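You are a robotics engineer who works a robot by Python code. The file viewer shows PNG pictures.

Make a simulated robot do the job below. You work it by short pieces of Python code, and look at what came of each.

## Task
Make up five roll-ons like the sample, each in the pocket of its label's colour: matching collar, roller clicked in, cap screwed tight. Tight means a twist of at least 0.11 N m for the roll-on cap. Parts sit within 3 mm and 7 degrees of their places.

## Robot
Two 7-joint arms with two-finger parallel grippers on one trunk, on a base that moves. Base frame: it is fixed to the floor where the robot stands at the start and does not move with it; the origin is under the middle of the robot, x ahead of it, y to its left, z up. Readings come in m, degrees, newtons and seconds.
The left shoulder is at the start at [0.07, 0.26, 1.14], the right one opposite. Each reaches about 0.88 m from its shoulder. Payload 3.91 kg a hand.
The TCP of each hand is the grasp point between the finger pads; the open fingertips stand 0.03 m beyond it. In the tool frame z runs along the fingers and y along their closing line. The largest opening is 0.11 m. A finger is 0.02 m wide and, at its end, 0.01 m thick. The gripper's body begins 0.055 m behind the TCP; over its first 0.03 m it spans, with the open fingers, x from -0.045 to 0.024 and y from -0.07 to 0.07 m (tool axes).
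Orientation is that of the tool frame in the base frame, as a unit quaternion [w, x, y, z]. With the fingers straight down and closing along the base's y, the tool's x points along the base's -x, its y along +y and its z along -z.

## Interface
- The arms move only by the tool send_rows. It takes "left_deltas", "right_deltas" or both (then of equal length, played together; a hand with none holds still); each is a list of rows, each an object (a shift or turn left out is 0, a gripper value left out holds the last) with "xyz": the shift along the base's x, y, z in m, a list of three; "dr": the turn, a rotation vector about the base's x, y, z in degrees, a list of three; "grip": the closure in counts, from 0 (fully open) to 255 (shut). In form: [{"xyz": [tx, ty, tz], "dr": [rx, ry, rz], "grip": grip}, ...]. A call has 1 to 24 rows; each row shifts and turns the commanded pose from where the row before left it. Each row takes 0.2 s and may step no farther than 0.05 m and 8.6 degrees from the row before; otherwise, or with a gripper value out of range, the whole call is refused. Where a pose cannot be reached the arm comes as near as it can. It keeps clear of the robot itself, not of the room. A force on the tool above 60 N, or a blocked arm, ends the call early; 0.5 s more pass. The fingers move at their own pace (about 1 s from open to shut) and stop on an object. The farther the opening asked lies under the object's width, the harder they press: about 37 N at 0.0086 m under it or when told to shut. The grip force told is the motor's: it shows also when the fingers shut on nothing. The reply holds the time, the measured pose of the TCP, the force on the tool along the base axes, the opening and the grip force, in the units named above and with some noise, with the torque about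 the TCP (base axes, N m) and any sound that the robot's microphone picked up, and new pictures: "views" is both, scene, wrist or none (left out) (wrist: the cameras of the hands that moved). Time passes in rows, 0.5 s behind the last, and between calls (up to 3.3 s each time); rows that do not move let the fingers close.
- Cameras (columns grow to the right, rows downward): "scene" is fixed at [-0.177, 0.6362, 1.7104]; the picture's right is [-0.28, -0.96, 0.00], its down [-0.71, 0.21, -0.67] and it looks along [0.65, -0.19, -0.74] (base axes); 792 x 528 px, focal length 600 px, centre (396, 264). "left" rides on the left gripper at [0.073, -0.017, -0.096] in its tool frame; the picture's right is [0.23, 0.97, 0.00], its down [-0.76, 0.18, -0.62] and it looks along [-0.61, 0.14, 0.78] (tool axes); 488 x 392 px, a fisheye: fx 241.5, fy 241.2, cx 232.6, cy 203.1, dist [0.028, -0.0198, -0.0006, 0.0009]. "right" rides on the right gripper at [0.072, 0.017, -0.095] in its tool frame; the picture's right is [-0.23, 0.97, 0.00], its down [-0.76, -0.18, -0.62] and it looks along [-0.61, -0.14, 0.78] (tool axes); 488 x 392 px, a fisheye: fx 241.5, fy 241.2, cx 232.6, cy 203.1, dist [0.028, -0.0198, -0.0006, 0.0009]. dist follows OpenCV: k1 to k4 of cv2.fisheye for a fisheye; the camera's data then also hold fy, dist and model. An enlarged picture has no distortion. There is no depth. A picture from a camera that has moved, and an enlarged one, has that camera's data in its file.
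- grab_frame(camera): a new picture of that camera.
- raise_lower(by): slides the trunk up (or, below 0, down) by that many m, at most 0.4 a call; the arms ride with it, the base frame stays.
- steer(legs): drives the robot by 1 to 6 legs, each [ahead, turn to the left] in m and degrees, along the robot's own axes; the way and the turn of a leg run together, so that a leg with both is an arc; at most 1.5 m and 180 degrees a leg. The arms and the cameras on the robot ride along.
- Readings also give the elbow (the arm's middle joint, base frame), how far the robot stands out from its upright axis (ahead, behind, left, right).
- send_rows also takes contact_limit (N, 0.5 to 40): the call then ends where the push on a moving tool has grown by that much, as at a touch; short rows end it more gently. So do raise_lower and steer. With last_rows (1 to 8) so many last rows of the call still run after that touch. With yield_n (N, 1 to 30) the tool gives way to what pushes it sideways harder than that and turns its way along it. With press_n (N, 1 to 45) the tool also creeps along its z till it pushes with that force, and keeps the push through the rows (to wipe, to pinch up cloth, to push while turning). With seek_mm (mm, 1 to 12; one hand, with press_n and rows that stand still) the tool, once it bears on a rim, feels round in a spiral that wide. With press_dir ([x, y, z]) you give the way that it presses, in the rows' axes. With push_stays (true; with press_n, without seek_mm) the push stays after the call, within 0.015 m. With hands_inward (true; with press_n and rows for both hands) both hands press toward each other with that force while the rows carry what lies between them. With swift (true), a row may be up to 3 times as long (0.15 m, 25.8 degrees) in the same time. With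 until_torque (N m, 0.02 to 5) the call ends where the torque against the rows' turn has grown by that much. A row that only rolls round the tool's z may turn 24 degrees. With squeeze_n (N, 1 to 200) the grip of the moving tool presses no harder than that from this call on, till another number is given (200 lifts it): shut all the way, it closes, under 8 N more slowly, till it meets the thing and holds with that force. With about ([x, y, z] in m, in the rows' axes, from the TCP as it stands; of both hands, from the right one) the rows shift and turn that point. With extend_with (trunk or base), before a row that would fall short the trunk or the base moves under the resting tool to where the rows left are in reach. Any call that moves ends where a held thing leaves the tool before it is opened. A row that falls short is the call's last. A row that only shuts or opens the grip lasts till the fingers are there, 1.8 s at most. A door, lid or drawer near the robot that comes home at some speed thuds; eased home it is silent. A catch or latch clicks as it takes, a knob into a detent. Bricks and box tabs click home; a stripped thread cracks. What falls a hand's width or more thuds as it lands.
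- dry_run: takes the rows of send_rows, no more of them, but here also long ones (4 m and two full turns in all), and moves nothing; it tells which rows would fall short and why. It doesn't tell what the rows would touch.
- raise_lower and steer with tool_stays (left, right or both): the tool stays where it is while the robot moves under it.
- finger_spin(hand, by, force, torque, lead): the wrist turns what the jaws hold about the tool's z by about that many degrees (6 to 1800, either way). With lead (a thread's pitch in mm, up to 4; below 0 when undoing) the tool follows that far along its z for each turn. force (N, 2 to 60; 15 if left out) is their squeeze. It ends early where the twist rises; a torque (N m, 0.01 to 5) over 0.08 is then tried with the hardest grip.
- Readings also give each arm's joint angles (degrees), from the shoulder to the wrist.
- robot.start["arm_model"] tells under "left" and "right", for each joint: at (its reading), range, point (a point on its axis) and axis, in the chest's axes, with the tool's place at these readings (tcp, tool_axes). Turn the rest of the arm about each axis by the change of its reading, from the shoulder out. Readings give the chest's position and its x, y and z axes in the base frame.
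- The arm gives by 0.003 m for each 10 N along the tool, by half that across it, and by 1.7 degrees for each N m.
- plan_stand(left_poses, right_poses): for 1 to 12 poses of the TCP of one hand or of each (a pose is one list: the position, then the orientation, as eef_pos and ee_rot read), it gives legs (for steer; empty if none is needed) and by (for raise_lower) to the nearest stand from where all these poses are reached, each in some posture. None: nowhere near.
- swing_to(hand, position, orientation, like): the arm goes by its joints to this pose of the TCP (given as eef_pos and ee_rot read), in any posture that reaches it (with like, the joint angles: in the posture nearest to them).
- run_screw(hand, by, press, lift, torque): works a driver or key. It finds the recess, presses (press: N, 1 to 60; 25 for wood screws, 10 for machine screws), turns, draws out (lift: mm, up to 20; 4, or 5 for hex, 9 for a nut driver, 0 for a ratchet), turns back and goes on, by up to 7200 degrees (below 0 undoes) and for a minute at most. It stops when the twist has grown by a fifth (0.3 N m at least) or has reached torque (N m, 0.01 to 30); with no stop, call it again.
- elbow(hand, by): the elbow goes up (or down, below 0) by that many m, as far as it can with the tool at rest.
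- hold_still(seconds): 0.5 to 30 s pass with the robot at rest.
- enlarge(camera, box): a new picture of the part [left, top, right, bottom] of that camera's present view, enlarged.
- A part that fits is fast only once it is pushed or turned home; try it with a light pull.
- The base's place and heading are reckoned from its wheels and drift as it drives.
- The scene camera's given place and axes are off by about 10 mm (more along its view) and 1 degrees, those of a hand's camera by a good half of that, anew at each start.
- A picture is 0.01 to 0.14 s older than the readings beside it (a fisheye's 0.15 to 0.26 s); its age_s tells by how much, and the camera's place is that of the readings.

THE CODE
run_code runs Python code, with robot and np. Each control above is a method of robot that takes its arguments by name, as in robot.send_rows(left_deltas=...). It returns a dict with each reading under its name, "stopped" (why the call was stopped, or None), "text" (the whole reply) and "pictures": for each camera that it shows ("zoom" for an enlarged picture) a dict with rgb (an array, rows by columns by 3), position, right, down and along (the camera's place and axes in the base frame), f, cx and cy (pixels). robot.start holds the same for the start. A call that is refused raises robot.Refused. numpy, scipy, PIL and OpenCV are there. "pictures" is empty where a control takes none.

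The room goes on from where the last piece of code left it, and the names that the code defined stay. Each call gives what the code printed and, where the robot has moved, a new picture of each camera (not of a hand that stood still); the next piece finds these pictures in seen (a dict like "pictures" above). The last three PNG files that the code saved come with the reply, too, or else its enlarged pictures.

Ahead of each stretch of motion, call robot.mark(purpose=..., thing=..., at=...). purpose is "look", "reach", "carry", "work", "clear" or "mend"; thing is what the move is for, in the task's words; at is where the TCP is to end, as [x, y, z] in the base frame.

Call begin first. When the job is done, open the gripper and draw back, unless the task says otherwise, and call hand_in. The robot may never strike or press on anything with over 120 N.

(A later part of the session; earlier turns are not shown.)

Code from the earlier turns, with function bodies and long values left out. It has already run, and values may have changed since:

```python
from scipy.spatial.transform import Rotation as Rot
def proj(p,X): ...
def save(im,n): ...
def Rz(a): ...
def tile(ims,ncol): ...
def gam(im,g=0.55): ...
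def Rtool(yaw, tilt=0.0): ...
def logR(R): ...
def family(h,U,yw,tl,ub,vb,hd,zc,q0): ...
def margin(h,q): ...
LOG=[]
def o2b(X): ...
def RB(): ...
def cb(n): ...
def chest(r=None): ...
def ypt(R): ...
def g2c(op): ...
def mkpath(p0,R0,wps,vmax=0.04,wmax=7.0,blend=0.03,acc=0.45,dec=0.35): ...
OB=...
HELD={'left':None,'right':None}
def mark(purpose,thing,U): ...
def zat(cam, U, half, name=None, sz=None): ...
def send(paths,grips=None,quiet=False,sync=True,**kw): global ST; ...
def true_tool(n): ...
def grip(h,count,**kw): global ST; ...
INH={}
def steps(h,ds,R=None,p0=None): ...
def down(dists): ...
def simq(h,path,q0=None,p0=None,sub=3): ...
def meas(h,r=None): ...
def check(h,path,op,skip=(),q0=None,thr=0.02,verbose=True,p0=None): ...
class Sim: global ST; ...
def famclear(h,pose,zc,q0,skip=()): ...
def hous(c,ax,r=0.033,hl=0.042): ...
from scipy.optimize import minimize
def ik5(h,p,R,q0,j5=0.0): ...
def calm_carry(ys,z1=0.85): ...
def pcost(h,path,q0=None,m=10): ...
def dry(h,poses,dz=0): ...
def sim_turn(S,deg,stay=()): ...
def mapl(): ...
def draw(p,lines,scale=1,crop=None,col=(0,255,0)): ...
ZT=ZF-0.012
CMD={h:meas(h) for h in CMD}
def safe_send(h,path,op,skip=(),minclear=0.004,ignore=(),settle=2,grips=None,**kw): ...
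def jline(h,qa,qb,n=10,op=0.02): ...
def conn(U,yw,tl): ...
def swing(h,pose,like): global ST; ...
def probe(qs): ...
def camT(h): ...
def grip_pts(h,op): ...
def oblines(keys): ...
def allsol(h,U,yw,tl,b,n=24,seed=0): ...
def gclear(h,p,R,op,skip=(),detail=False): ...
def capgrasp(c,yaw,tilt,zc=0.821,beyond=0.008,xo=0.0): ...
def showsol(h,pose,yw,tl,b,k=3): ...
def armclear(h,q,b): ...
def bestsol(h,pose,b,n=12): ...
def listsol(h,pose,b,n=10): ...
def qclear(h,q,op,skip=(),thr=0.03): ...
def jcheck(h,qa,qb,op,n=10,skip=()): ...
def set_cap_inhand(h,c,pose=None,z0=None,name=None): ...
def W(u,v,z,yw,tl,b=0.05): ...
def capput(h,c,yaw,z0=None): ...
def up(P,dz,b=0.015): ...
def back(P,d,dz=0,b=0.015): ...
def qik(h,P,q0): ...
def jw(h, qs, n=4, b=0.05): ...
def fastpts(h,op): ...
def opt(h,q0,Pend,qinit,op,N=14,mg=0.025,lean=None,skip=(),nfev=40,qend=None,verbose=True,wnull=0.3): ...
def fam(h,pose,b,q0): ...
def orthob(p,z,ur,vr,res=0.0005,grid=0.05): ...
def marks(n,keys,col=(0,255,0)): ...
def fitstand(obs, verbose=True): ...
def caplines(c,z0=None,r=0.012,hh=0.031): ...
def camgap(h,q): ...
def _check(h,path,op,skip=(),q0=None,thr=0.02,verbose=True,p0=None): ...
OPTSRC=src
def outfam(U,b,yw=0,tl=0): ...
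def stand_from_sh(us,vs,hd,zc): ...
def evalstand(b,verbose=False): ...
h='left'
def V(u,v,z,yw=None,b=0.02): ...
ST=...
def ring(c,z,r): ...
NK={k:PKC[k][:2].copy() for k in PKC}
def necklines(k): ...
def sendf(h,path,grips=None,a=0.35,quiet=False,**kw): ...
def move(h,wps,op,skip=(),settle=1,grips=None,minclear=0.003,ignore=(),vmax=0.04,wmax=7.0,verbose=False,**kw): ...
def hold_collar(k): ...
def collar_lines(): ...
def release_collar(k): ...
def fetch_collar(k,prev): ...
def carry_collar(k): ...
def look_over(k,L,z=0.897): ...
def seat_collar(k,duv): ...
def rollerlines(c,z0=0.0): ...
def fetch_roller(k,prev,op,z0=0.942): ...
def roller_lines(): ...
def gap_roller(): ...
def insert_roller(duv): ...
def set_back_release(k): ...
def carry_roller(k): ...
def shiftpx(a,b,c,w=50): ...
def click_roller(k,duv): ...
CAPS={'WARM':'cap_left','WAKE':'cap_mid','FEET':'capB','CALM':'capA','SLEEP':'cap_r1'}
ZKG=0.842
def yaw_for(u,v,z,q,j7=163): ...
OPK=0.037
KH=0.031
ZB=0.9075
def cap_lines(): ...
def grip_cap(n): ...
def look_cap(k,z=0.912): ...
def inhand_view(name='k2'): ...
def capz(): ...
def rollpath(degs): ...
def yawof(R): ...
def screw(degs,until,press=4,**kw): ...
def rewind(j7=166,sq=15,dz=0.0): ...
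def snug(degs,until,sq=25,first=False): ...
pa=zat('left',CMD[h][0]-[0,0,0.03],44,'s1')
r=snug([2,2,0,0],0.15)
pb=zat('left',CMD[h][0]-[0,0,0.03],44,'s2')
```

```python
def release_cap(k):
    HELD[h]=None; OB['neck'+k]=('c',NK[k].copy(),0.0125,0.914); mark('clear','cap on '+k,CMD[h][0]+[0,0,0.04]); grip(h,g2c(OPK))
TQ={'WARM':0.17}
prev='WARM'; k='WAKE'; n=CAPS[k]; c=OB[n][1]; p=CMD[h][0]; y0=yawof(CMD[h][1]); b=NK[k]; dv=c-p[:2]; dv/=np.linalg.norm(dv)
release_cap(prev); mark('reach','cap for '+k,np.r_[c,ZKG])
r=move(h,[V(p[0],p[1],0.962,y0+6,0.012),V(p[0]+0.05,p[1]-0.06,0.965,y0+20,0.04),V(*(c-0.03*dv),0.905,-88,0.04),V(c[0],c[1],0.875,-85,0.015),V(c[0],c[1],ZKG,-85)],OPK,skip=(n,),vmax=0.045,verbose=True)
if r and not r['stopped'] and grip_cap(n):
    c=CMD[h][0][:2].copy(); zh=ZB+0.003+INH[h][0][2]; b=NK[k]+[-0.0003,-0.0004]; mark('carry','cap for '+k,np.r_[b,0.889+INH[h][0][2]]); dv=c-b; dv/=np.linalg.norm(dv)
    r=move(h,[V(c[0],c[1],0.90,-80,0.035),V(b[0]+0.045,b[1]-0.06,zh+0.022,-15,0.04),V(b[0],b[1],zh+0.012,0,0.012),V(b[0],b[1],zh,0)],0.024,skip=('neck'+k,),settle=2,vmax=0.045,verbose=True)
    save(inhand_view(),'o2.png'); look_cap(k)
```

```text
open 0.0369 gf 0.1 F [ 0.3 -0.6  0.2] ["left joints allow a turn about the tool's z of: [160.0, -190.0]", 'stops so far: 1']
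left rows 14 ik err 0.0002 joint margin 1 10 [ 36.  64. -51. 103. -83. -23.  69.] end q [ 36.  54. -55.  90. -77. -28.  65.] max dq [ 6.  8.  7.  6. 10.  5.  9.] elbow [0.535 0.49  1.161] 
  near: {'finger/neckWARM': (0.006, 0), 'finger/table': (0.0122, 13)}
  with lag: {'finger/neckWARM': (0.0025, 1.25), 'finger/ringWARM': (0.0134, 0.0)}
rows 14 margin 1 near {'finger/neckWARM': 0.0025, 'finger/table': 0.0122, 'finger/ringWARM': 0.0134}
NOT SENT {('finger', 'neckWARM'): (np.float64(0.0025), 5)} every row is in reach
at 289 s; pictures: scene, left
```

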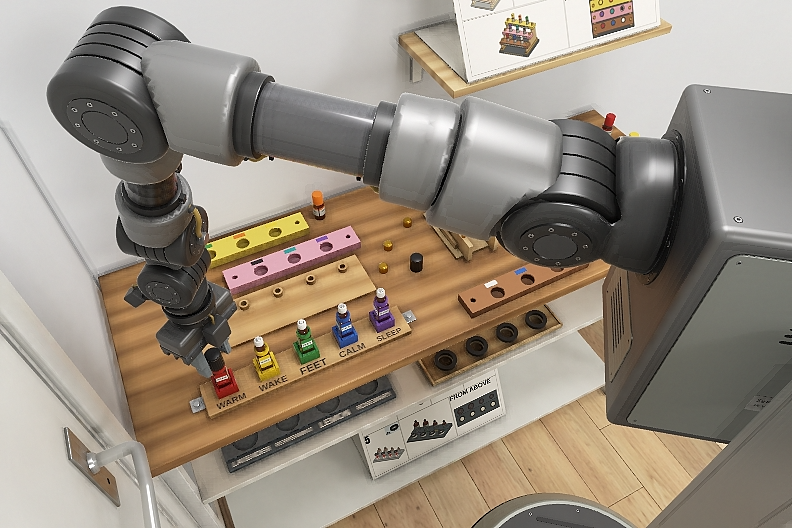

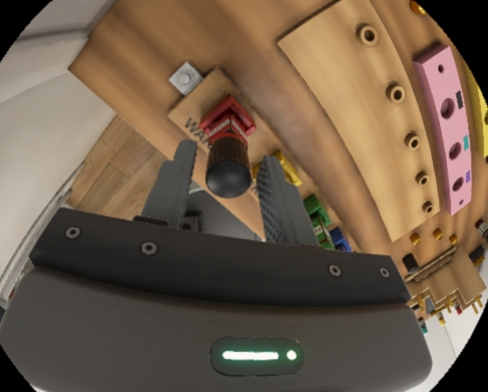

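```python
Lp=V(p[0],p[1],0.972,y0); qL=simq(h,mkpath(*CMD[h],[Lp]))[-1]; print(qL.round(0))
for zt in (0.90,0.93):
    Hv=V(c[0],c[1],zt,-85); qH=qik(h,Hv,[82,55,-125,100,-48,-12,78]); print(qH.round(0)); jcheck(h,qL,qH,OPK,n=8)
```

```text
[  9. 112. -88. 104. -10.   8. -17.]
[  85.   58. -124.  103.  -53.  -10.   85.]
0.0 [0.522 0.685 0.972] [-144.   -0.   -0.] tip z 0.942 el [0.44 0.65 1.46] {'finger/neckWARM': 0.0286}
0.12 [0.508 0.645 0.924] [-131.    5.    0.] tip z 0.894 el [0.44 0.66 1.41] {'finger/neckWAKE': -0.0031, 'finger/ringWAKE': 0.012, 'finger/neckWARM': 0.0184, 'finger/inWAKE': 0.0211}
0.25 [0.501 0.594 0.884] [-120.    9.   -2.] tip z 0.854 el [0.45 0.66 1.37] {'finger/ringWAKE': 0.0085, 'finger/inWAKE': 0.0091, 'finger/neckWAKE': 0.0093, 'finger/ringFEET': 0.0151}
0.38 [0.503 0.536 0.855] [-112.   11.   -5.] tip z 0.826 el [0.47 0.65 1.33] {'finger/pkFEET': -0.0105, 'finger/inFEET': -0.0087, 'finger/ringFEET': -0.0084, 'finger/neckFEET': -0.0049}
0.5 [0.512 0.476 0.839] [-105.   12.   -7.] tip z 0.810 el [0.49 0.63 1.3 ] {'finger/pkCALM': -0.0139, 'finger/ringCALM': -0.0087, 'finger/inCALM': -0.0085, 'finger/pkboard': -0.0075}
0.62 [0.528 0.419 0.836] [-100.   10.   -9.] tip z 0.807 el [0.52 0.59 1.28] {'finger/pkboard': -0.01, 'finger/pkSLEEP': -0.0021, 'body/neckSLEEP': -0.0001, 'finger/table': 0.0007}
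0.75 [0.551 0.365 0.845] [-95.   7.  -9.] tip z 0.815 el [0.55 0.55 1.27] {'body/neckSLEEP': -0.0057, 'finger/ringSLEEP': 0.002, 'finger/neckSLEEP': 0.0035, 'finger/pkSLEEP': 0.0045}
0.88 [0.581 0.318 0.866] [-90.   3.  -6.] tip z 0.836 el [0.57 0.51 1.28] {'finger/cap_mid': 0.019}
1.0 [0.617 0.277 0.9  ] [-85.   0.  -0.] tip z 0.870 el [0.59 0.46 1.31] {}
[  89.   60. -124.  106.  -57.   -9.   87.]
0.0 [0.522 0.685 0.972] [-144.   -0.   -0.] tip z 0.942 el [0.44 0.65 1.46] {'finger/neckWARM': 0.0286}
0.12 [0.507 0.642 0.926] [-131.    5.    0.] tip z 0.896 el [0.44 0.66 1.41] {'finger/neckWAKE': -0.0057, 'finger/ringWAKE': 0.0134, 'finger/neckWARM': 0.0211, 'finger/inWAKE': 0.0224}
0.25 [0.501 0.588 0.888] [-120.    9.   -2.] tip z 0.859 el [0.45 0.66 1.37] {'finger/ringFEET': 0.0091, 'finger/inFEET': 0.0093, 'finger/neckFEET': 0.0126, 'finger/ringWAKE': 0.0148}
0.38 [0.503 0.528 0.863] [-112.   12.   -5.] tip z 0.834 el [0.47 0.65 1.33] {'finger/ringFEET': -0.0023, 'finger/pkFEET': -0.0019, 'finger/inFEET': -0.0014, 'finger/neckFEET': 0.0003}
0.5 [0.512 0.467 0.851] [-105.   13.   -8.] tip z 0.822 el [0.49 0.63 1.3 ] {'finger/pkCALM': -0.012, 'finger/inCALM': -0.0066, 'finger/ringCALM': -0.006, 'body/neckCALM': -0.0027}
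0.62 [0.529 0.41  0.852] [-100.   11.  -10.] tip z 0.823 el [0.52 0.6  1.29] {'finger/pkSLEEP': -0.0014, 'finger/inSLEEP': -0.0006, 'finger/ringSLEEP': 0.0009, 'body/neckSLEEP': 0.0023}
0.75 [0.552 0.358 0.866] [-95.   8.  -9.] tip z 0.836 el [0.55 0.56 1.28] {'finger/neckSLEEP': 0.0117, 'body/neckSLEEP': 0.014, 'finger/ringSLEEP': 0.0144, 'finger/pkSLEEP': 0.015}
0.88 [0.582 0.314 0.891] [-90.   4.  -6.] tip z 0.862 el [0.57 0.51 1.3 ] {}
1.0 [0.617 0.277 0.93 ] [-85.   0.  -0.] tip z 0.900 el [0.59 0.47 1.33] {}
at 289 s; pictures: none, as the robot has not moved
```

```python
def reach_wps(p,y0,c,yg):
    dv=c-p[:2]; L=np.linalg.norm(dv); dv=dv/L; ym=lambda s:y0+(yg-y0)*s
    w=[V(p[0],p[1],0.968,ym(0.04),0.012),V(p[0]+0.055,p[1]-0.045,0.965,ym(0.06+0.07/L),0.04)]
    if c[1]<0.1: w+=[V(0.585,0.30,0.935,ym(0.9*(p[1]-0.30)/L+0.05),0.06),V(0.555,0.14,0.935,ym(0.9*(p[1]-0.14)/L+0.05),0.05),V(c[0]-0.005,c[1]+0.02,0.90,ym(0.98),0.03)]
    else: w+=[V(*(c-0.03*dv),0.905,ym(0.96),0.04)]
    return w+[V(c[0],c[1],0.873,yg,0.012),V(c[0],c[1],ZKG,yg)]
def carry_wps(c,y0,b,yp,zh):
    L=np.linalg.norm(b-c); ym=lambda s:y0+(yp-y0)*s
    w=[V(c[0],c[1],0.895,ym(0.05),0.02)]
    if c[1]<0.1: w+=[V(0.555,0.14,0.945,ym(0.9*(0.14-c[1])/L+0.05),0.05),V(0.575,0.28,0.955,ym(0.9*(0.28-c[1])/L+0.05),0.06)]
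    return w+[V(b[0]+0.045,b[1]-0.05,zh+0.022,ym(0.88),0.04),V(b[0],b[1],zh+0.012,yp,0.012),V(b[0],b[1],zh,yp)]
def simroll(tot):
    n=int(abs(tot)/20)+1; path=rollpath([tot/n]*n); ST['left_joint angles']=simq(h,path)[-1].tolist(); CMD[h]=path[-1]
def simmove(wps,op,skip):
    path=mkpath(*CMD[h],wps,vmax=0.045,wmax=8.3); q,w=check(h,path,op,skip,verbose=False); Q=simq(h,path); mg=[margin(h,x) for x in Q]; i=int(np.argmin(mg))
    print('   rows',len(path),'end',q.round(0),'min margin %.0f'%mg[i],Q[i].round(0),{a[0]+'/'+a[1]:float(v[0]) for a,v in sorted(w.items(),key=lambda a:a[1][0])[:4] if a[1]!='table'}); ST['left_joint angles']=q.tolist(); CMD[h]=path[-1]
for q,P in family(h,CMD[h][0],yawof(CMD[h][1]),0,*chest()[0][:2],-38.04,chest()[0][2],ST['left_joint angles']): print(q.round(0),P[3].round(3))
PLAN={'WAKE':(-70,10),'FEET':(-110,0),'CALM':(-105,-10),'SLEEP':(-105,-20)}
with Sim() as S:
    ST['left_joint angles']=qik(h,CMD[h],[80,112,-132,96,-40,0,-35]).tolist(); print(np.round(ST['left_joint angles']))
    for kk,(yg,yp) in PLAN.items():
        nn=CAPS[kk]; cc=OB[nn][1]; y0_=yawof(CMD[h][1]); y0_=y0_-360 if y0_>90 else y0_; print(kk,y0_)
        simmove(reach_wps(CMD[h][0],y0_,cc,yg),OPK,(nn,)); set_cap_inhand(h,cc,name=nn)
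        simmove(carry_wps(cc,yg,NK[kk],yp,0.9525),0.024,('neck'+kk,)); HELD[h]=None
        simmove([V(*NK[kk],0.925,yp)],0.024,('neck'+kk,)); simroll(200); print('   after screwing',np.round(ST['left_joint angles'])); OB['neck'+kk]=('c',NK[kk].copy(),0.0125,0.914)
```

```text
[-62. 113. -56.  98.  29.   4.   1.] [0.546 0.564 1.39 ]
[-48. 110. -60.  98.  20.   5.  -4.] [0.527 0.587 1.404]
[-34. 108. -66.  99.  11.   6.  -7.] [0.507 0.608 1.412]
[-20. 106. -73.  99.   4.   6. -11.] [0.489 0.626 1.416]
[ -6. 105. -81.  99.  -3.   6. -14.] [0.471 0.641 1.416]
[  8. 105. -90.  99.  -9.   6. -17.] [0.454 0.655 1.414]
[ 23. 105. -98.  99. -15.   6. -20.] [0.437 0.668 1.409]
[  37.  106. -106.   98.  -22.    5.  -23.] [0.419 0.68  1.402]
[  51.  108. -114.   98.  -29.    4.  -26.] [0.4   0.692 1.391]
[  65.  110. -120.   97.  -37.    2.  -30.] [0.379 0.704 1.375]
[  79.  113. -124.   96.  -46.   -0.  -34.] [0.356 0.714 1.352]
[  92.  116. -126.   95.  -56.   -4.  -38.] [0.333 0.72  1.323]
[ 104.  121. -126.   94.  -66.   -9.  -43.] [0.313 0.721 1.287]
[ 115.  125. -125.   92.  -77.  -14.  -47.] [0.298 0.715 1.246]
[  78.  113. -124.   96.  -45.   -0.  -34.]
WAKE -144.09
   rows 14 end [  71.   56. -114.   94.  -51.  -13.   94.] min margin 25 [  81.  103. -112.  104.  -59.   -5.   11.] {'finger/neckWARM': 0.0034, 'finger/ringWARM': 0.0134}
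   rows 13 end [  80.  113. -116.  110.  -56.   -8.  132.] min margin 21 [  80.  105. -109.  111.  -63.   -8.  131.] {}
   rows 2 end [  81.  110. -123.  107.  -49.   -8.  132.] min margin 24 [  81.  110. -123.  107.  -49.   -8.  132.] {'finger/ringWAKE': 0.0128}
   after screwing [  60.  106. -112.  108.  -39.   -6.  -65.]
FEET -190.0
   rows 18 end [ 64.  25. -94.  77. -70. -19.  68.] min margin 5 [ 70.  39. -92. 102. -79. -18.  67.] {'finger/brown': 0.0022, 'finger/neckWAKE': 0.0048, 'finger/nut3': 0.0156}
   rows 16 end [ 54. 104. -98. 119. -48. -12. 138.] min margin 1 [ 69.  40. -87. 103. -83. -18. 102.] {'finger/brown': 0.0084, 'finger/nut3': 0.0194}
   rows 2 end [  53.  101. -102.  116.  -42.  -13.  137.] min margin 26 [  54.  102. -101.  118.  -45.  -13.  138.] {'finger/ringFEET': 0.0128}
   after screwing [ 46. 100. -97. 116. -40. -13. -63.]
CALM -200.0
   rows 17 end [ 65.  17. -88.  55. -71. -16.  58.] min margin 1 [ 66.  46. -85. 106. -83. -19.  51.] {'j5/ledge': -0.0005, 'finger/neckFEET': 0.0054, 'finger/plate': 0.006}
   rows 15 end [ 55.  95. -92. 125. -57. -18. 143.] min margin 1 [ 67.  28. -81.  79. -83. -20.  84.] {'j5/ledge': -0.001, 'finger/plate': 0.0123}
   rows 2 end [ 53.  93. -95. 122. -51. -20. 140.] min margin 21 [ 54.  94. -94. 123. -53. -19. 141.] {'finger/ringCALM': 0.0128}
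   after screwing [ 51.  93. -94. 122. -51. -20. -60.]
SLEEP -210.0
   rows 17 end [ 64.  13. -89.  59. -72. -19.  65.] min margin 1 [ 67.  44. -85. 106. -83. -19.  43.] {'finger/brown': 0.0051, 'finger/neckCALM': 0.0058, 'finger/ringCALM': 0.0162}
   rows 14 end [ 58.  84. -88. 129. -67. -21. 148.] min margin 1 [ 68.  30. -86.  90. -83. -19. 101.] {'finger/brown': 0.012}
   rows 2 end [ 54.  83. -90. 125. -62. -23. 145.] min margin 17 [ 56.  83. -89. 127. -64. -22. 146.] {'finger/ringSLEEP': 0.0123}
   after screwing [ 56.  83. -92. 125. -62. -23. -55.]
at 289 s; pictures: none, as the robot has not moved
```

```python
Lp=V(p[0],p[1],0.968,y0+5,0.01); qL=simq(h,mkpath(*CMD[h],[Lp]))[-1]
Hv=V(c[0],c[1],0.872,-70); qH=qik(h,Hv,[40,55,-60,95,-76,-25,80]); print(qH.round(0))
exec(OPTSRC.replace('lo[4]=-72; hi[4]=72','lo[4]=-76; hi[4]=76'))
wps0,Q=opt(h,qL,Hv,[[20,90,-70,110,-45,-5,20],[35,65,-58,104,-70,-15,60],qH],OPK,N=12,mg=0.03,nfev=60)
with Sim() as S:
    simmove([Lp]+wps0,OPK,())
    for q,P in family(h,CMD[h][0],-70,0,*chest()[0][:2],-38.04,chest()[0][2],ST['left_joint angles']): print(q.round(0),P[3].round(3))
    ST['left_joint angles']=qik(h,CMD[h],[90,53,-137,100,-40,-7,104]).tolist(); print(np.round(ST['left_joint angles']))
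    for kk,(yg,yp) in PLAN.items():
        nn=CAPS[kk]; cc=OB[nn][1]; y0_=yawof(CMD[h][1]); y0_=y0_-360 if y0_>90 else y0_; print(kk,y0_)
        simmove(reach_wps(CMD[h][0],y0_,cc,yg) if kk!='WAKE' else [V(*cc,ZKG,yg)],OPK,(nn,)); set_cap_inhand(h,cc,name=nn)
        simmove(carry_wps(cc,yg,NK[kk],yp,0.9525),0.024,('neck'+kk,)); HELD[h]=None
        simmove([V(*NK[kk],0.925,yp)],0.024,('neck'+kk,)); simroll(200); print('   after screwing',np.round(ST['left_joint angles'])); OB['neck'+kk]=('c',NK[kk].copy(),0.0125,0.914)
```

```text
[ 41.  57. -59.  95. -79. -25.  86.]
opt cost 30.1 in 5.2s
    [ 14. 112. -82. 108. -15.   7.   6.] [0.554 0.619 0.979] [-124.    3.    6.] clr 0.036 viol 0.0
    [ 18. 107. -77. 110. -20.   2.  23.] [0.581 0.552 0.961] [-110.    8.    9.] clr 0.030 viol 0.0
    [ 21.  97. -70. 110. -29.  -4.  39.] [0.597 0.483 0.931] [-97.  11.   7.] clr 0.032 viol 0.0
    [ 27.  86. -64. 108. -44. -11.  55.] [0.606 0.414 0.904] [-87.  11.   3.] clr 0.036 viol 0.0
    [ 35.  73. -62. 103. -61. -17.  71.] [0.612 0.345 0.885] [-78.   7.  -0.] clr 0.035 viol 0.0
    [ 44.  58. -64.  95. -77. -24.  87.] [0.617 0.277 0.872] [-70.   0.  -0.] clr 0.011 viol 0.6
   rows 13 end [ 42.  58. -61.  95. -78. -25.  86.] min margin 6 [ 42.  58. -61.  95. -78. -25.  86.] {'finger/neckWARM': 0.0036, 'finger/cap_mid': 0.0126, 'finger/ringWARM': 0.0134}
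[  91.   51. -143.  100.  -38.   -8.  104.] [0.606 0.419 1.324]
[  84.   55. -130.  100.  -46.  -10.  100.] [0.599 0.444 1.302]
[  76.   58. -116.   99.  -53.  -12.   97.] [0.59  0.462 1.28 ]
[  68.   59. -103.   98.  -60.  -15.   94.] [0.581 0.475 1.258]
[ 59.  60. -89.  97. -66. -18.  91.] [0.571 0.485 1.235]
[ 50.  59. -75.  96. -72. -21.  89.] [0.56  0.492 1.213]
[ 42.  58. -61.  95. -78. -25.  86.] [0.548 0.495 1.188]
[  89.   52. -139.  100.  -41.   -8.  102.]
WAKE -70.0
   rows 2 end [  84.   50. -139.   96.  -37.   -8.  101.] min margin 8 [  86.   51. -139.   98.  -39.   -9.  102.] {}
   rows 13 end [ 108.  120. -123.  108.  -77.  -14.  127.] min margin 5 [ 107.  120. -120.  109.  -79.  -13.  128.] {}
   rows 2 end [ 111.  119. -130.  105.  -72.  -15.  125.] min margin 10 [ 110.  120. -127.  107.  -74.  -15.  126.] {'finger/ringWAKE': 0.0128}
   after screwing [  87.  111. -125.  107.  -53.   -9.  -70.]
FEET -190.0
   rows 18 end [  73.   23. -111.   80.  -60.  -11.   75.] min margin 18 [  82.   37. -111.  104.  -66.  -12.   70.] {'finger/brown': 0.0022, 'finger/neckWAKE': 0.0048, 'finger/nut3': 0.0156}
   rows 16 end [  77.  105. -113.  119.  -56.  -13.  137.] min margin 13 [  81.   46. -105.  110.  -71.  -14.  111.] {'finger/brown': 0.0084, 'finger/nut3': 0.0194}
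   rows 2 end [  76.  102. -119.  116.  -49.  -15.  135.] min margin 27 [  77.  104. -117.  117.  -52.  -14.  136.] {'finger/ringFEET': 0.0128}
   after screwing [  67.  102. -113.  116.  -46.  -14.  -64.]
CALM -200.0
   rows 17 end [ 68.  17. -98.  57. -67. -10.  62.] min margin 8 [ 74.  39. -96. 101. -76. -15.  60.] {'finger/neckFEET': 0.0054, 'finger/plate': 0.006, 'j5/ledge': 0.0066}
   rows 15 end [ 55.  95. -92. 125. -57. -18. 143.] min margin 1 [ 69.  47. -87. 109. -83. -17. 118.] {'j5/ledge': 0.006, 'finger/plate': 0.0123}
   rows 2 end [ 53.  93. -95. 122. -51. -20. 140.] min margin 21 [ 54.  94. -94. 123. -53. -19. 141.] {'finger/ringCALM': 0.0128}
   after screwing [ 51.  93. -94. 122. -51. -20. -60.]
SLEEP -210.0
   rows 17 end [ 64.  13. -89.  59. -72. -19.  65.] min margin 1 [ 67.  44. -85. 106. -83. -19.  43.] {'finger/brown': 0.0051, 'finger/neckCALM': 0.0058, 'finger/ringCALM': 0.0162}
   rows 14 end [ 58.  84. -88. 129. -67. -21. 148.] min margin 1 [ 68.  30. -86.  90. -83. -19. 101.] {'finger/brown': 0.012}
   rows 2 end [ 54.  83. -90. 125. -62. -23. 145.] min margin 17 [ 56.  83. -89. 127. -64. -22. 146.] {'finger/ringSLEEP': 0.0123}
   after screwing [ 56.  83. -92. 125. -62. -23. -55.]
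at 289 s; pictures: none, as the robot has not moved
```

```python
def elbow(by):
    global ST
    ST=robot.elbow(hand=h,by=by); LOG.append({k_:v for k_,v in ST.items() if k_!='pictures'}); p,R=meas(h); p0,R0=CMD[h]
    CMD[h]=(p0+0.5*(p-p0),Rot.from_rotvec(0.5*logR(R@R0.T)).as_matrix()@R0); print('elbow',np.round(ST['left_joint angles']),o2b(ST['left_elbow']).round(3),ST['stopped'],((p-p0)*1000).round(1))
Lp=V(p[0],p[1],0.972,y0+4,0.008)
r=move(h,[Lp]+wps0,OPK,vmax=0.045,wmax=8,settle=0)
if r and not r['stopped']:
    elbow(1.29-o2b(ST['left_elbow'])[2])
    pl=zat('left',np.r_[c,0.818],40,'k1'); save(gam(draw(pl,caplines(c,r=0.0124),1.6),0.6),'o2.png')
```

```text
rows 14 margin 6 near {'finger/neckWARM': 0.005, 'finger/cap_mid': 0.0126, 'finger/ringWARM': 0.0134}
t 292.8 stopped: None ["left joints allow a turn about the tool's z of: [260.0, -90.0]", 'stops so far: 1']
left U [0.6171 0.2773 0.8721] [-70.01   0.06  -0.06] meas-tgt mm [-0.3  0.7  0.4] F [ 0.2 -0.3  0.4] T [-0.   -0.01  0.05] open 0.0369 q [ 45.  58. -67.  94. -74. -23.  86.] cz 1.354
elbow [  76.   57. -118.   98.  -51.  -12.   96.] [0.591 0.46  1.283] None [-0.4  0.2  0.3]
at 294 s; pictures: scene, left, o2.png
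```

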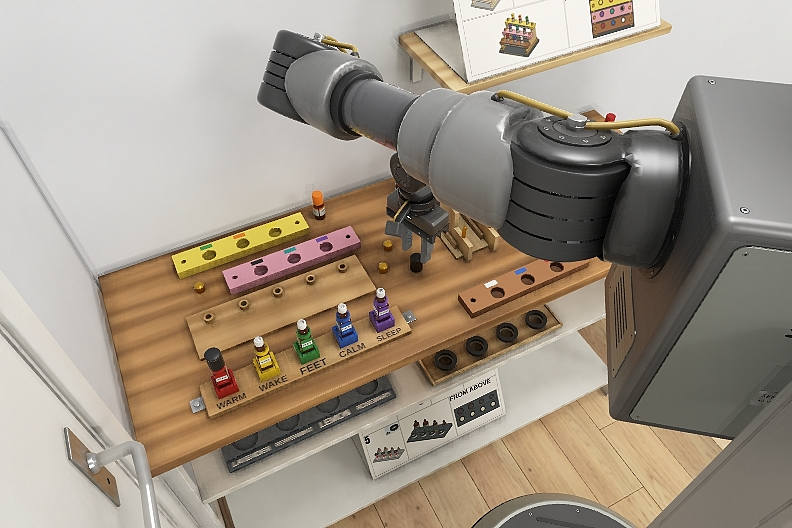

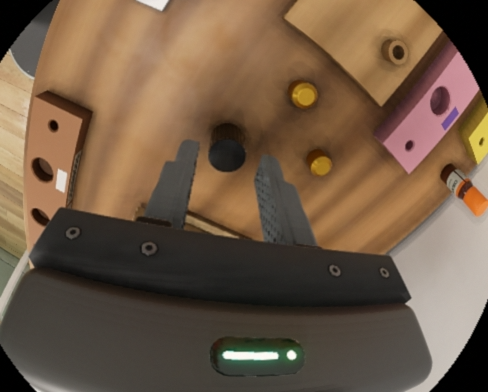

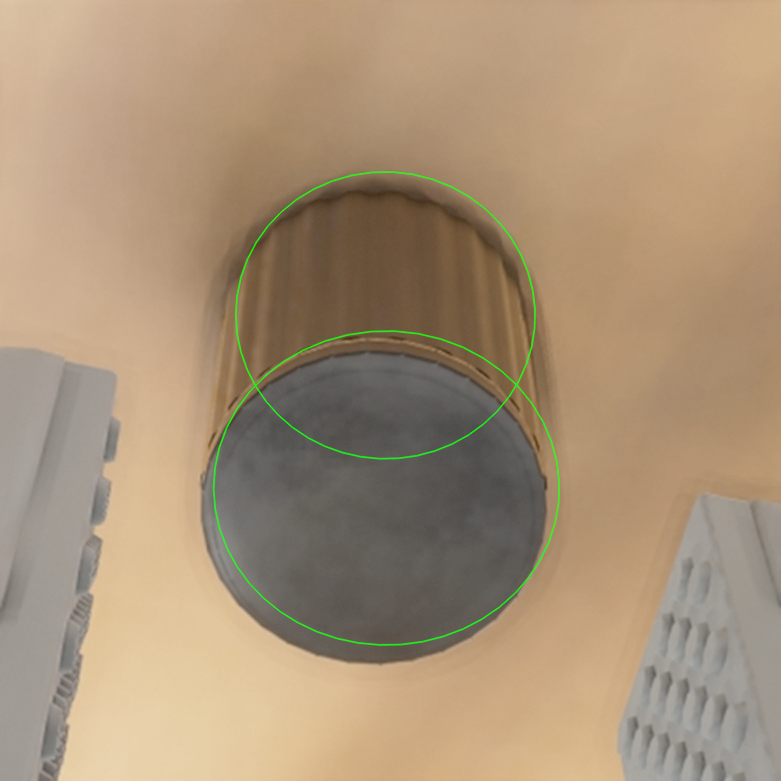

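```python
from scipy.ndimage import map_coordinates, gaussian_filter
def find_cap(name,c0,z0=None,rng=0.004):
    z0=ZT if z0 is None else z0; p=cb(name); im=p['rgb'].astype(float); g=gaussian_filter(im[...,0]+0.5*im[...,1],1.0)
    dv=c0-p['position'][:2]; a0=np.arctan2(dv[1],dv[0])
    af=a0+np.radians(np.linspace(-95,95,60)); an=a0+np.pi+np.radians(np.linspace(-65,65,30))
    def sc(c):
        s=0
        for a,z,r_,w in ((af,z0+KH-0.0004,0.0123,1.0),(an,z0,0.0123,0.4)):
            e=np.stack([np.cos(a),np.sin(a)],1); f=lambda rr:map_coordinates(g,(proj(p,np.c_[c+e*rr,np.full(len(a),z)])-0.5)[:,::-1].T,order=1,mode='nearest')
            s+=w*np.mean(f(r_+0.0005)-f(r_-0.0005))
        return s
    best=max(((sc(c0+[x,y]),x,y) for x in np.arange(-rng,rng+1e-6,0.0005) for y in np.arange(-rng,rng+1e-6,0.0005)))
    s=minimize(lambda d:-sc(c0+d*1e-3),np.array(best[1:])*1e3,method='Nelder-Mead',options={'xatol':0.02,'initial_simplex':np.array(best[1:])*1e3+np.array([[0,0],[.3,0],[0,.3]])})
    c=c0+s.x*1e-3; rel=c-true_tool(name)[0][:2]; print('cap at',c,'rel. to hand mm',(rel*1000).round(2),'score %.0f'%-s.fun)
    save(gam(draw(p,caplines(c,z0,r=0.0123),1.2),0.6),'o3.png'); return rel
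def take_and_carry(k,rel,yp,bias=(-0.0003,-0.0004)):
    n=CAPS[k]; c=CMD[h][0][:2]+rel; yg=yawof(CMD[h][1]); OB[n]=('c',c,0.0125,0.831)
    r=move(h,[V(c[0],c[1],0.862,yg,0.004),V(c[0],c[1],ZKG,yg)],OPK,skip=(n,),vmax=0.02,minclear=0.002)
    if not(r and not r['stopped'] and grip_cap(n)): return False
    c=CMD[h][0][:2].copy(); zh=ZB+0.003+INH[h][0][2]; b=NK[k]+bias; mark('carry','cap for '+k,np.r_[b,0.889+INH[h][0][2]])
    r=move(h,carry_wps(c,yg,b,yp,zh),0.024,skip=('neck'+k,),settle=3,vmax=0.045,wmax=8,verbose=True)
    if r and not r['stopped']: save(inhand_view(),'o2.png'); look_cap(k); return True
rel=find_cap('k1',c)
take_and_carry('WAKE',rel,-20)
```

```text
cap at [0.6175 0.2749] rel. to hand mm [ 0.77 -2.63] score 132
rows 4 margin 28 near {'finger/table': 0.0122}
t 295.7 stopped: None ["left joints allow a turn about the tool's z of: [270.0, -80.0]", 'stops so far: 1']
left U [0.6176 0.2745 0.8419] [-70.06   0.07  -0.07] meas-tgt mm [-0.3 -0.7 -0.2] F [ 0.2 -0.5 -0.1] T [-0.01 -0.04  0.  ] open 0.0369 q [  72.   54. -118.   93.  -48.  -12.   94.] cz 1.3546
open 0.024 gf 18.2 F [1.  0.6 0.8] ["left joints allow a turn about the tool's z of: [270.0, -80.0]", 'stops so far: 1']
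left rows 12 ik err 0.0002 joint margin 22 8 [  84.  104. -113.  111.  -62.   -8.  105.] end q [  83.  112. -119.  109.  -55.   -9.  102.] max dq [4. 7. 3. 5. 4. 2. 4.] elbow [0.359 0.713 1.354] 
  near: {'held/table': (0.0191, 0)}
  with lag: {'finger/table': (0.0137, 0.0), 'held/table': (0.0018, 0.0)}
rows 12 margin 22 near {'held/table': 0.0018, 'finger/table': 0.0137}
t 299.9 stopped: None ["left joints allow a turn about the tool's z of: [280.0, -70.0]", 'stops so far: 1']
left U [0.522  0.6128 0.9523] [-19.98   0.06  -0.01] meas-tgt mm [ 0.6  0.7 -0.3] F [-0.6  1.3  0.1] T [-0.01  0.    0.01] open 0.0238 q [  84.  113. -119.  109.  -56.   -9.  102.] cz 1.3544
px per mm tool x,y [[3.3, -12.8], [14.9, 2.8]]
h2 px per mm u,v,z [[1.7, 11.6], [12.9, -1.5], [0.0, 6.0]]
h3 px per mm u,v,z [[-5.0, -11.8], [-15.2, 6.0], [-2.8, -8.9]]
at 300 s; pictures: scene, left, o3.png, o2.png, o1.png
```

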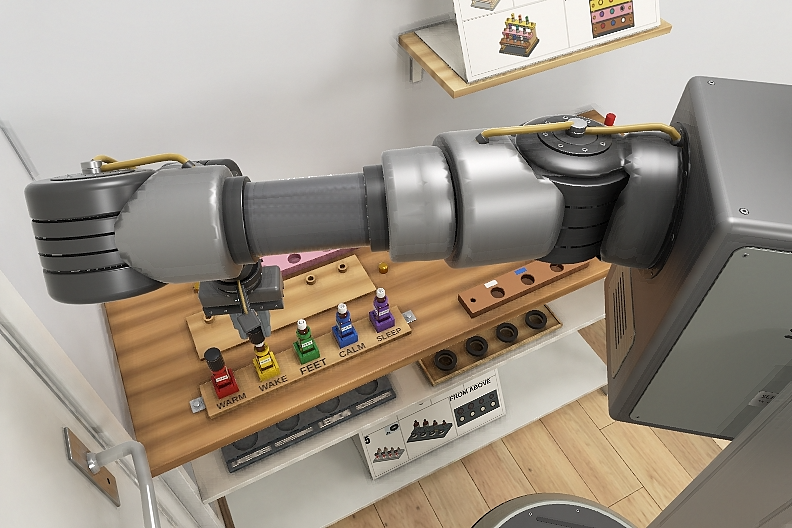

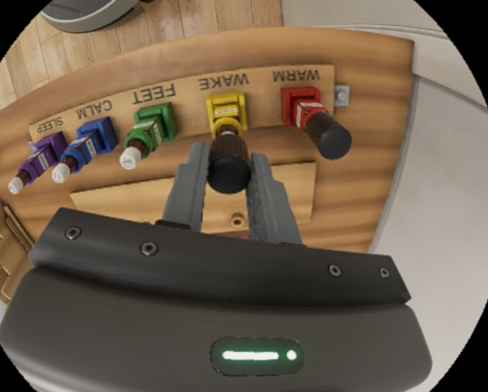

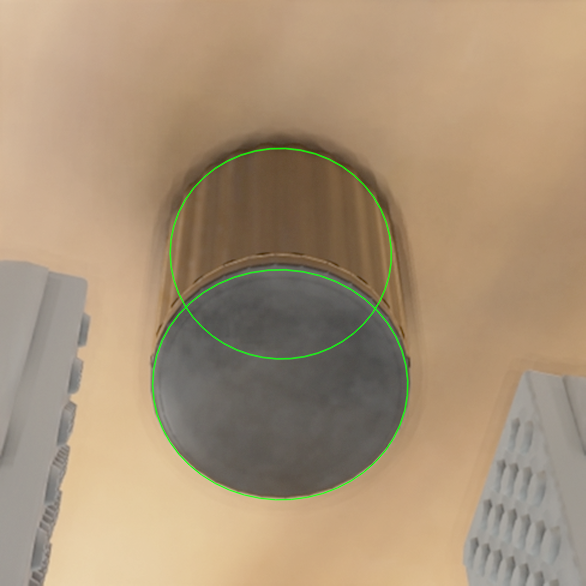

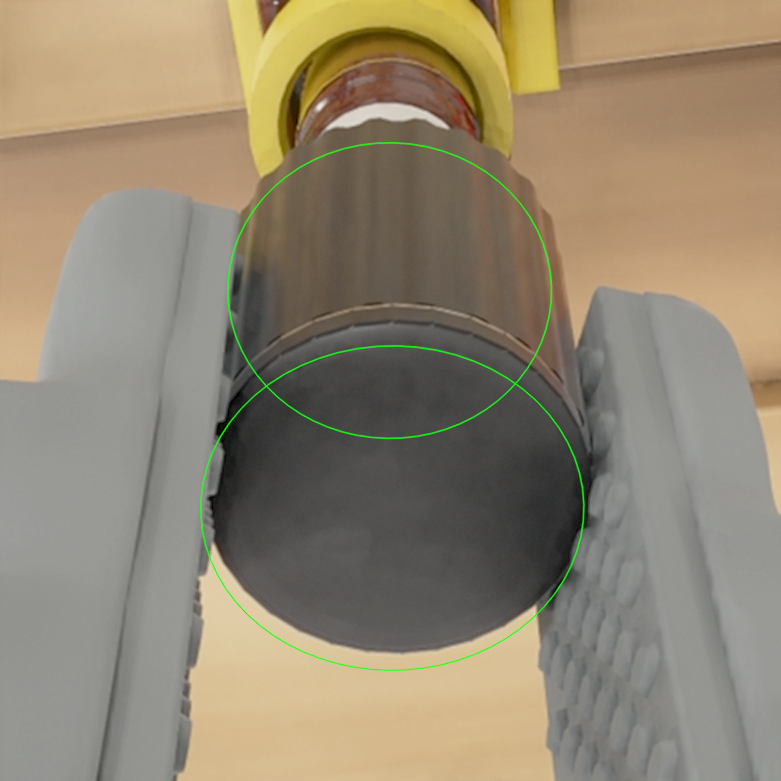

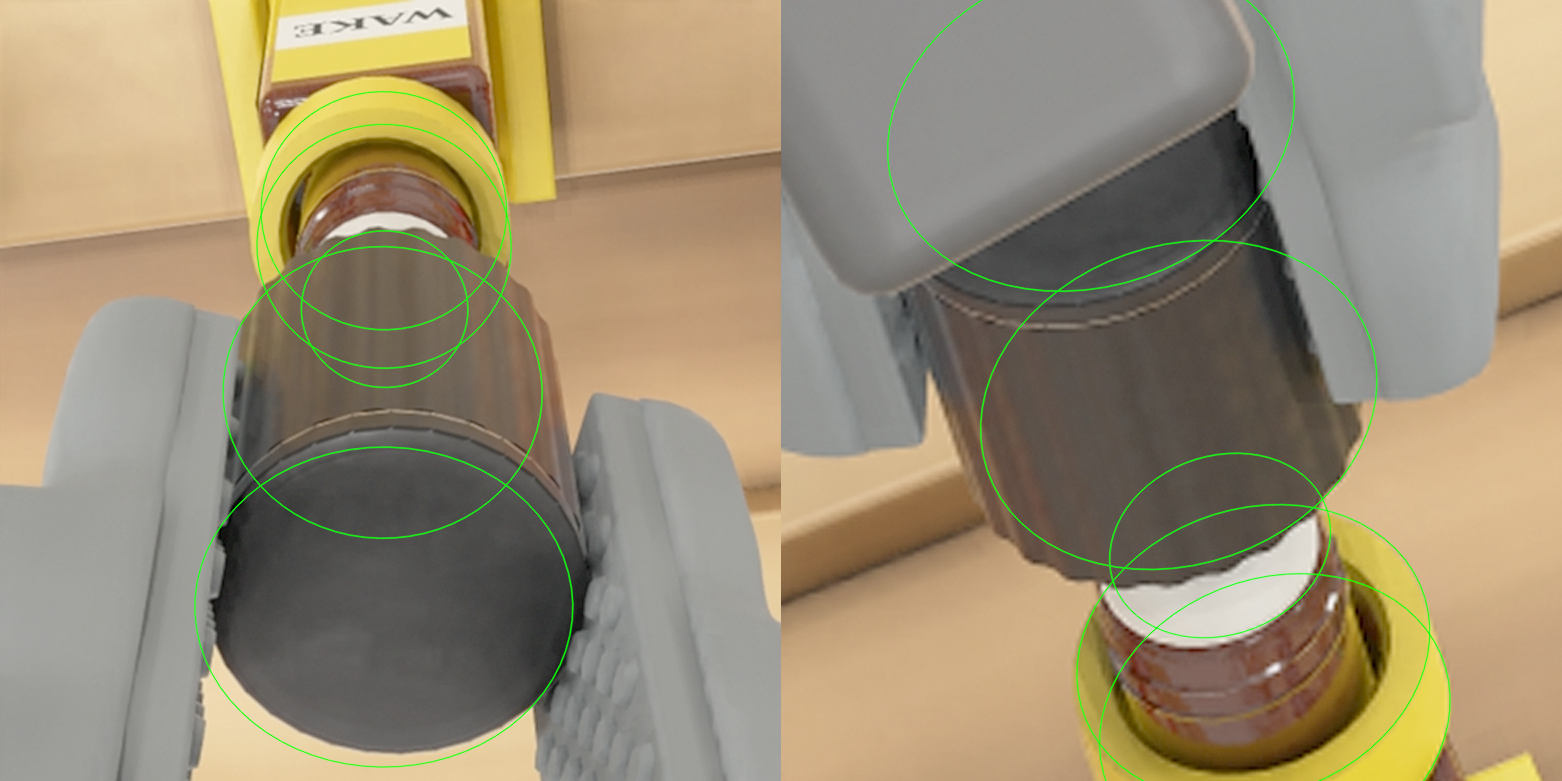

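```python
INH[h]=(np.array([0.0017,0.0003,INH[h][0][2]]),0.0)
def rollpath(degs):
    p,R=CMD[h]; e=np.r_[INH[h][0][:2],0]; c=p+R@e; out=[]; a=0
    for d in degs:
        a+=d; Rn=Rz(np.radians(-a))@R; out.append((c-Rn@e,Rn))
    return out
def screw(degs,until,press=4,**kw):
    path=rollpath(degs); q,w=check(h,path,0.024,skip=('neck'+k,'ring'+k,'in'+k),verbose=False); j0=ST['left_joint angles'][6]
    if margin(h,q)<3 or any(v[0]<0.005 for v in w.values()): print('NOT SENT',q.round(0),w); return None
    y0=yawof(CMD[h][1]); e=np.r_[INH[h][0][:2],0]; c0=CMD[h][0]+CMD[h][1]@e
    r=send({h:path},quiet=True,until_torque=until,press_n=press,**kw); p,R=CMD[h]; y=yawof(R); Rn=Rtool(y,0); p0=c0-Rn@e
    CMD[h]=(np.r_[p0[:2]+0.25*(p[:2]-p0[:2]),p[2]],Rn)
    turned=(y0-y)%360; turned=turned-360 if turned>sum(degs)+8 else turned; TURN[k]=TURN.get(k,0)+turned
    print('J7',j0,'->',ST['left_joint angles'][6],'turned %.0f total %.0f'%(turned,TURN[k]),'cap bottom',capz(),'dxy',((p-p0)[:2]*1000).round(1),'F',(RB().T@r['left_ft_force']).round(1),'T',r['left_torque'],'open',r['left_opening'],'gf',r['left_grip_force'],'q',np.round(r['left_joint angles'])); return r
TURN={}
def set_cap(duv):
    r=sendf(h,steps(h,[[duv[0],duv[1],-0.002]]+down([0.004]*3+[0.002]*3+[0.001]*7)),contact_limit=3); print('cap bottom',capz()); return bool(r['stopped']) and 0.886<capz()<0.8915
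if set_cap((0.0003,-0.0008)):
    mark('work','cap on '+k,CMD[h][0]-[0,0,0.006])
    r=screw([5]+[8.5]*23,0.08,squeeze_n=20)
look_cap(k,0.895)
```

```text
t 302.5 stopped: stopped in row 10 (left hand): the force on the tool changed by as much as was asked; the commanded pose now lies on the row's line, as far along as the tool got ["left joints allow a turn about the tool's z of: [280.0, -70.0]", 'stops so far: 1', "stopped in row 10 (left hand): the force on the tool changed by as much as was asked; the commanded pose now lies on the row's line, as far along as the tool got"]
left U [0.5225 0.6123 0.93  ] [-19.98   0.09  -0.06] meas-tgt mm [0.4 1.  4.7] F [-0.9 -0.3  0.3] T [-0.02  0.03 -0.03] open 0.0238 q [  85.  111. -124.  107.  -52.   -9.  101.] cz 1.3513
cap bottom 0.8882
t 307.8 stopped: None ["left joints allow a turn about the tool's z of: [80.0, -270.0]", 'stops so far: 1']
J7 101.0 -> -94.4 turned 201 total 201 cap bottom 0.8857 dxy [0.7 0.2] F [-0.3 -0.7  3.6] T [0.01, -0.08, -0.01] open 0.0238 gf 17.6 q [  52.  106. -108.  108.  -34.   -6.  -94.]
h2 px per mm u,v,z [[-6.4, -10.9], [-12.0, 5.8], [0.1, 6.5]]
h3 px per mm u,v,z [[-5.0, -11.8], [-15.0, 6.0], [-2.7, -8.6]]
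at 308 s; pictures: scene, left, o1.png
```

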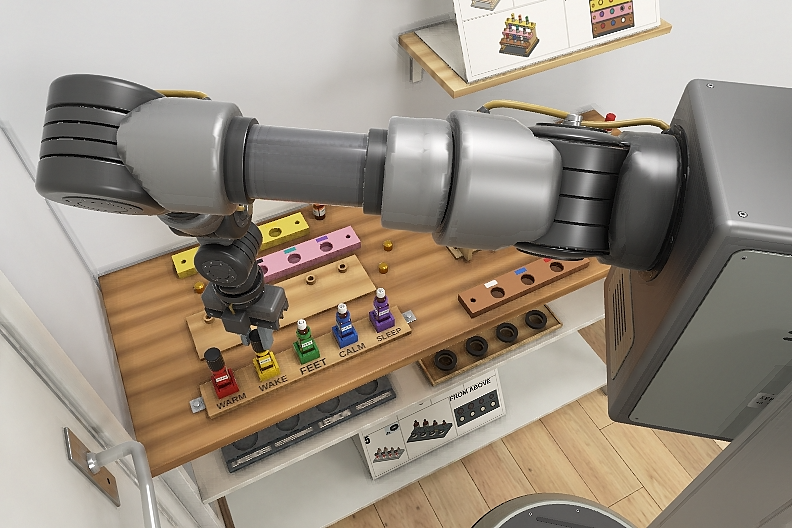

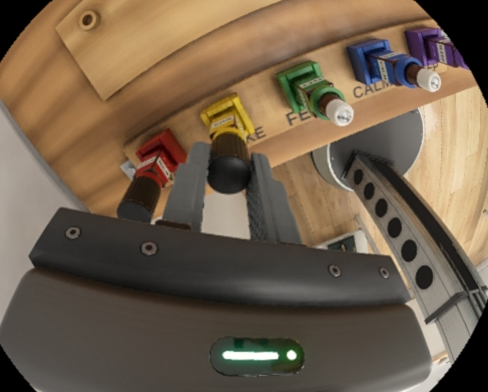

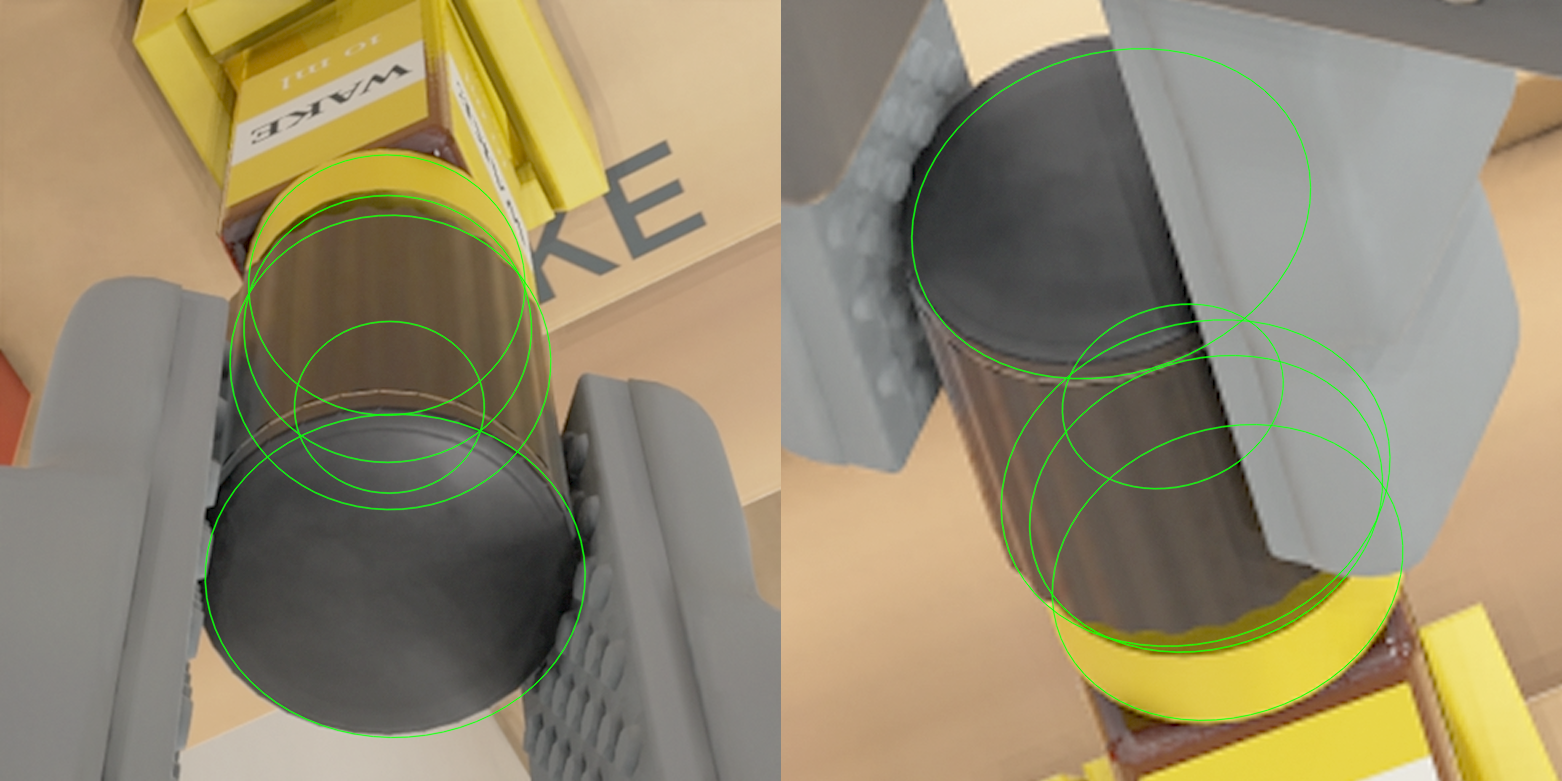

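```python
names=[k_ for k_,v_ in globals().items() if callable(v_) and getattr(v_,'__module__',None) in ('__main__',None,'builtins') and not k_.startswith('_')]
def rewind(j7=166,sq=15,ctr=None):
    p,R=CMD[h]; q0=np.array(ST['left_joint angles']); tot=j7-q0[6]
    e=np.r_[INH[h][0][:2],0]; c=p+R@e
    if ctr is not None: c=np.r_[ctr,p[2]]
    for it in range(2):
        n=int(np.ceil((tot-8)/23.5))+1; w=np.r_[np.ones(n-1),0.5]; a=8+np.r_[0,np.cumsum((tot-8)*w/w.sum())]
        path=[(c.copy(),Rz(np.radians(x))@R) for x in a]; q=simq(h,path)[-1]
        if it==0: tot+=j7-q[6]
    q,wo=check(h,path,0.033,skip=('neck'+k,'ring'+k,'in'+k),verbose=False); print('rewind',round(tot),'rows',len(path),'sim',q.round(0),{a_[0]+'/'+a_[1]:float(v[0]) for a_,v in wo.items()})
    if any(v[0]<0.005 for v in wo.values()): print('NOT SENT'); return None
    grip(h,g2c(0.033)); INH[h]=(np.r_[0,0,INH[h][0][2]],0.0); r=sendf(h,path,a=0.2)
    if r['stopped']: return None
    grip(h,255,squeeze_n=sq); return r
mark('work','cap on WAKE',np.r_[NK[k],0.923])
p,R=CMD[h]; ce=(p+R@np.r_[INH[h][0][:2],0])[:2]; ctr=0.6*ce+0.4*NK[k]; print(ce,ctr)
r=rewind(166,15,ctr)
if r: r=screw([8]+[14]*23,0.08)
```

```text
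[0.5211 0.6132] [0.5215 0.6131]
rewind 264 rows 13 sim [  78.  109. -122.  108.  -47.   -8.  166.] {}
open 0.0327 gf 0.1 F [-0.3  0.2 -0.3] ["left joints allow a turn about the tool's z of: [80.0, -270.0]", 'stops so far: 1']
t 311.7 stopped: None ["left joints allow a turn about the tool's z of: [340.0, -10.0]", 'stops so far: 1']
left U [0.5217 0.6131 0.9274] [43.66  0.03  0.06] meas-tgt mm [ 1.  -0.3 -1.1] F [ 0.3  0.1 -0.8] T [ 0.01  0.06 -0.03] open 0.0327 q [  80.  109. -124.  107.  -48.   -9.  166.] cz 1.3527
open 0.024 gf 13.1 F [-0.7 -0.2 -0.5] ["left joints allow a turn about the tool's z of: [340.0, -10.0]", 'stops so far: 1']
t 318.0 stopped: None ["left joints allow a turn about the tool's z of: [10.0, -330.0]", 'stops so far: 1']
J7 166.1 -> -157.5 turned 330 total 531 cap bottom 0.8821 dxy [ 0. -0.] F [2.3 0.6 3.3] T [0.05, -0.12, 0.05] open 0.024 gf 13.1 q [  32.  103.  -96.  108.  -27.   -5. -158.]
at 318 s; pictures: scene, left
```

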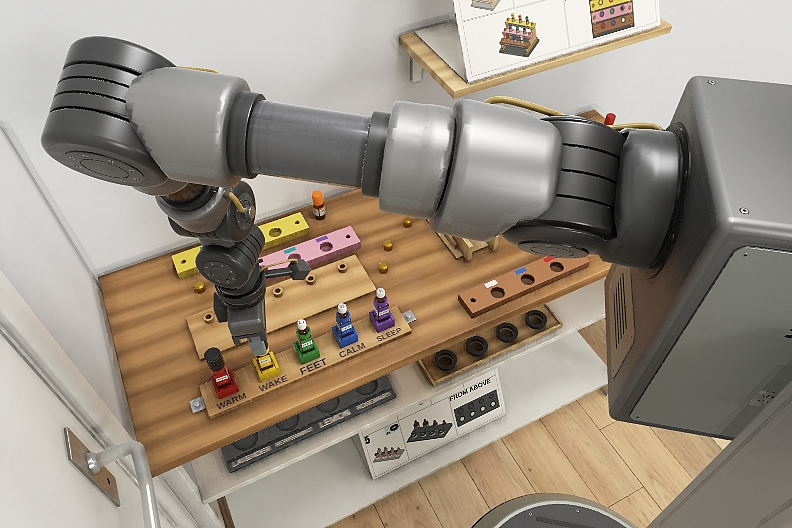

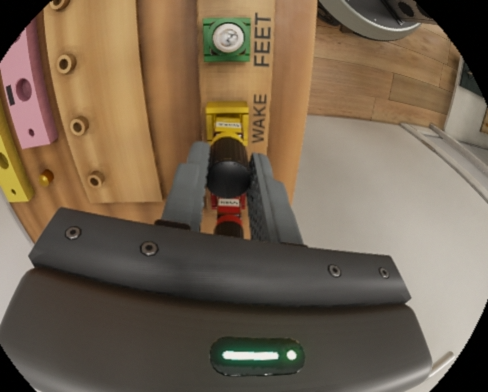

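```python
r=rewind(110,20)
if r: r=screw([8]*24,0.09)
```

```text
rewind 271 rows 14 sim [  55.  105. -111.  107.  -35.   -6.  110.] {}
open 0.0334 gf 0.0 F [-0.4 -0.1 -0.5] ["left joints allow a turn about the tool's z of: [10.0, -330.0]", 'stops so far: 1']
t 321.8 stopped: None ["left joints allow a turn about the tool's z of: [280.0, -60.0]", 'stops so far: 1']
left U [0.5217 0.6128 0.9235] [-15.73  -0.     0.05] meas-tgt mm [-0.4 -1.  -2.6] F [-0.  -0.2 -1.2] T [ 0.01  0.02 -0.01] open 0.0334 q [  57.  105. -113.  107.  -35.   -7.  110.] cz 1.3542
open 0.024 gf 17.1 F [0.  0.1 0.3] ["left joints allow a turn about the tool's z of: [280.0, -60.0]", 'stops so far: 1']
t 328.0 stopped: stopped in row 24 (left hand): the torque grew by the amount asked; the commanded pose is now the measured one ["left joints allow a turn about the tool's z of: [110.0, -240.0]", 'stops so far: 1', 'stopped in row 24 (left hand): the torque grew by the amount asked; the commanded pose is now the measured one']
J7 110.5 -> -63.6 turned 176 total 707 cap bottom 0.8792 dxy [0.6 0.7] F [-0.3  0.6  0.6] T [0.01, 0.01, 0.0] open 0.024 gf 17.8 q [ 34. 103. -98. 108. -26.  -6. -64.]
at 328 s; pictures: scene, left
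```

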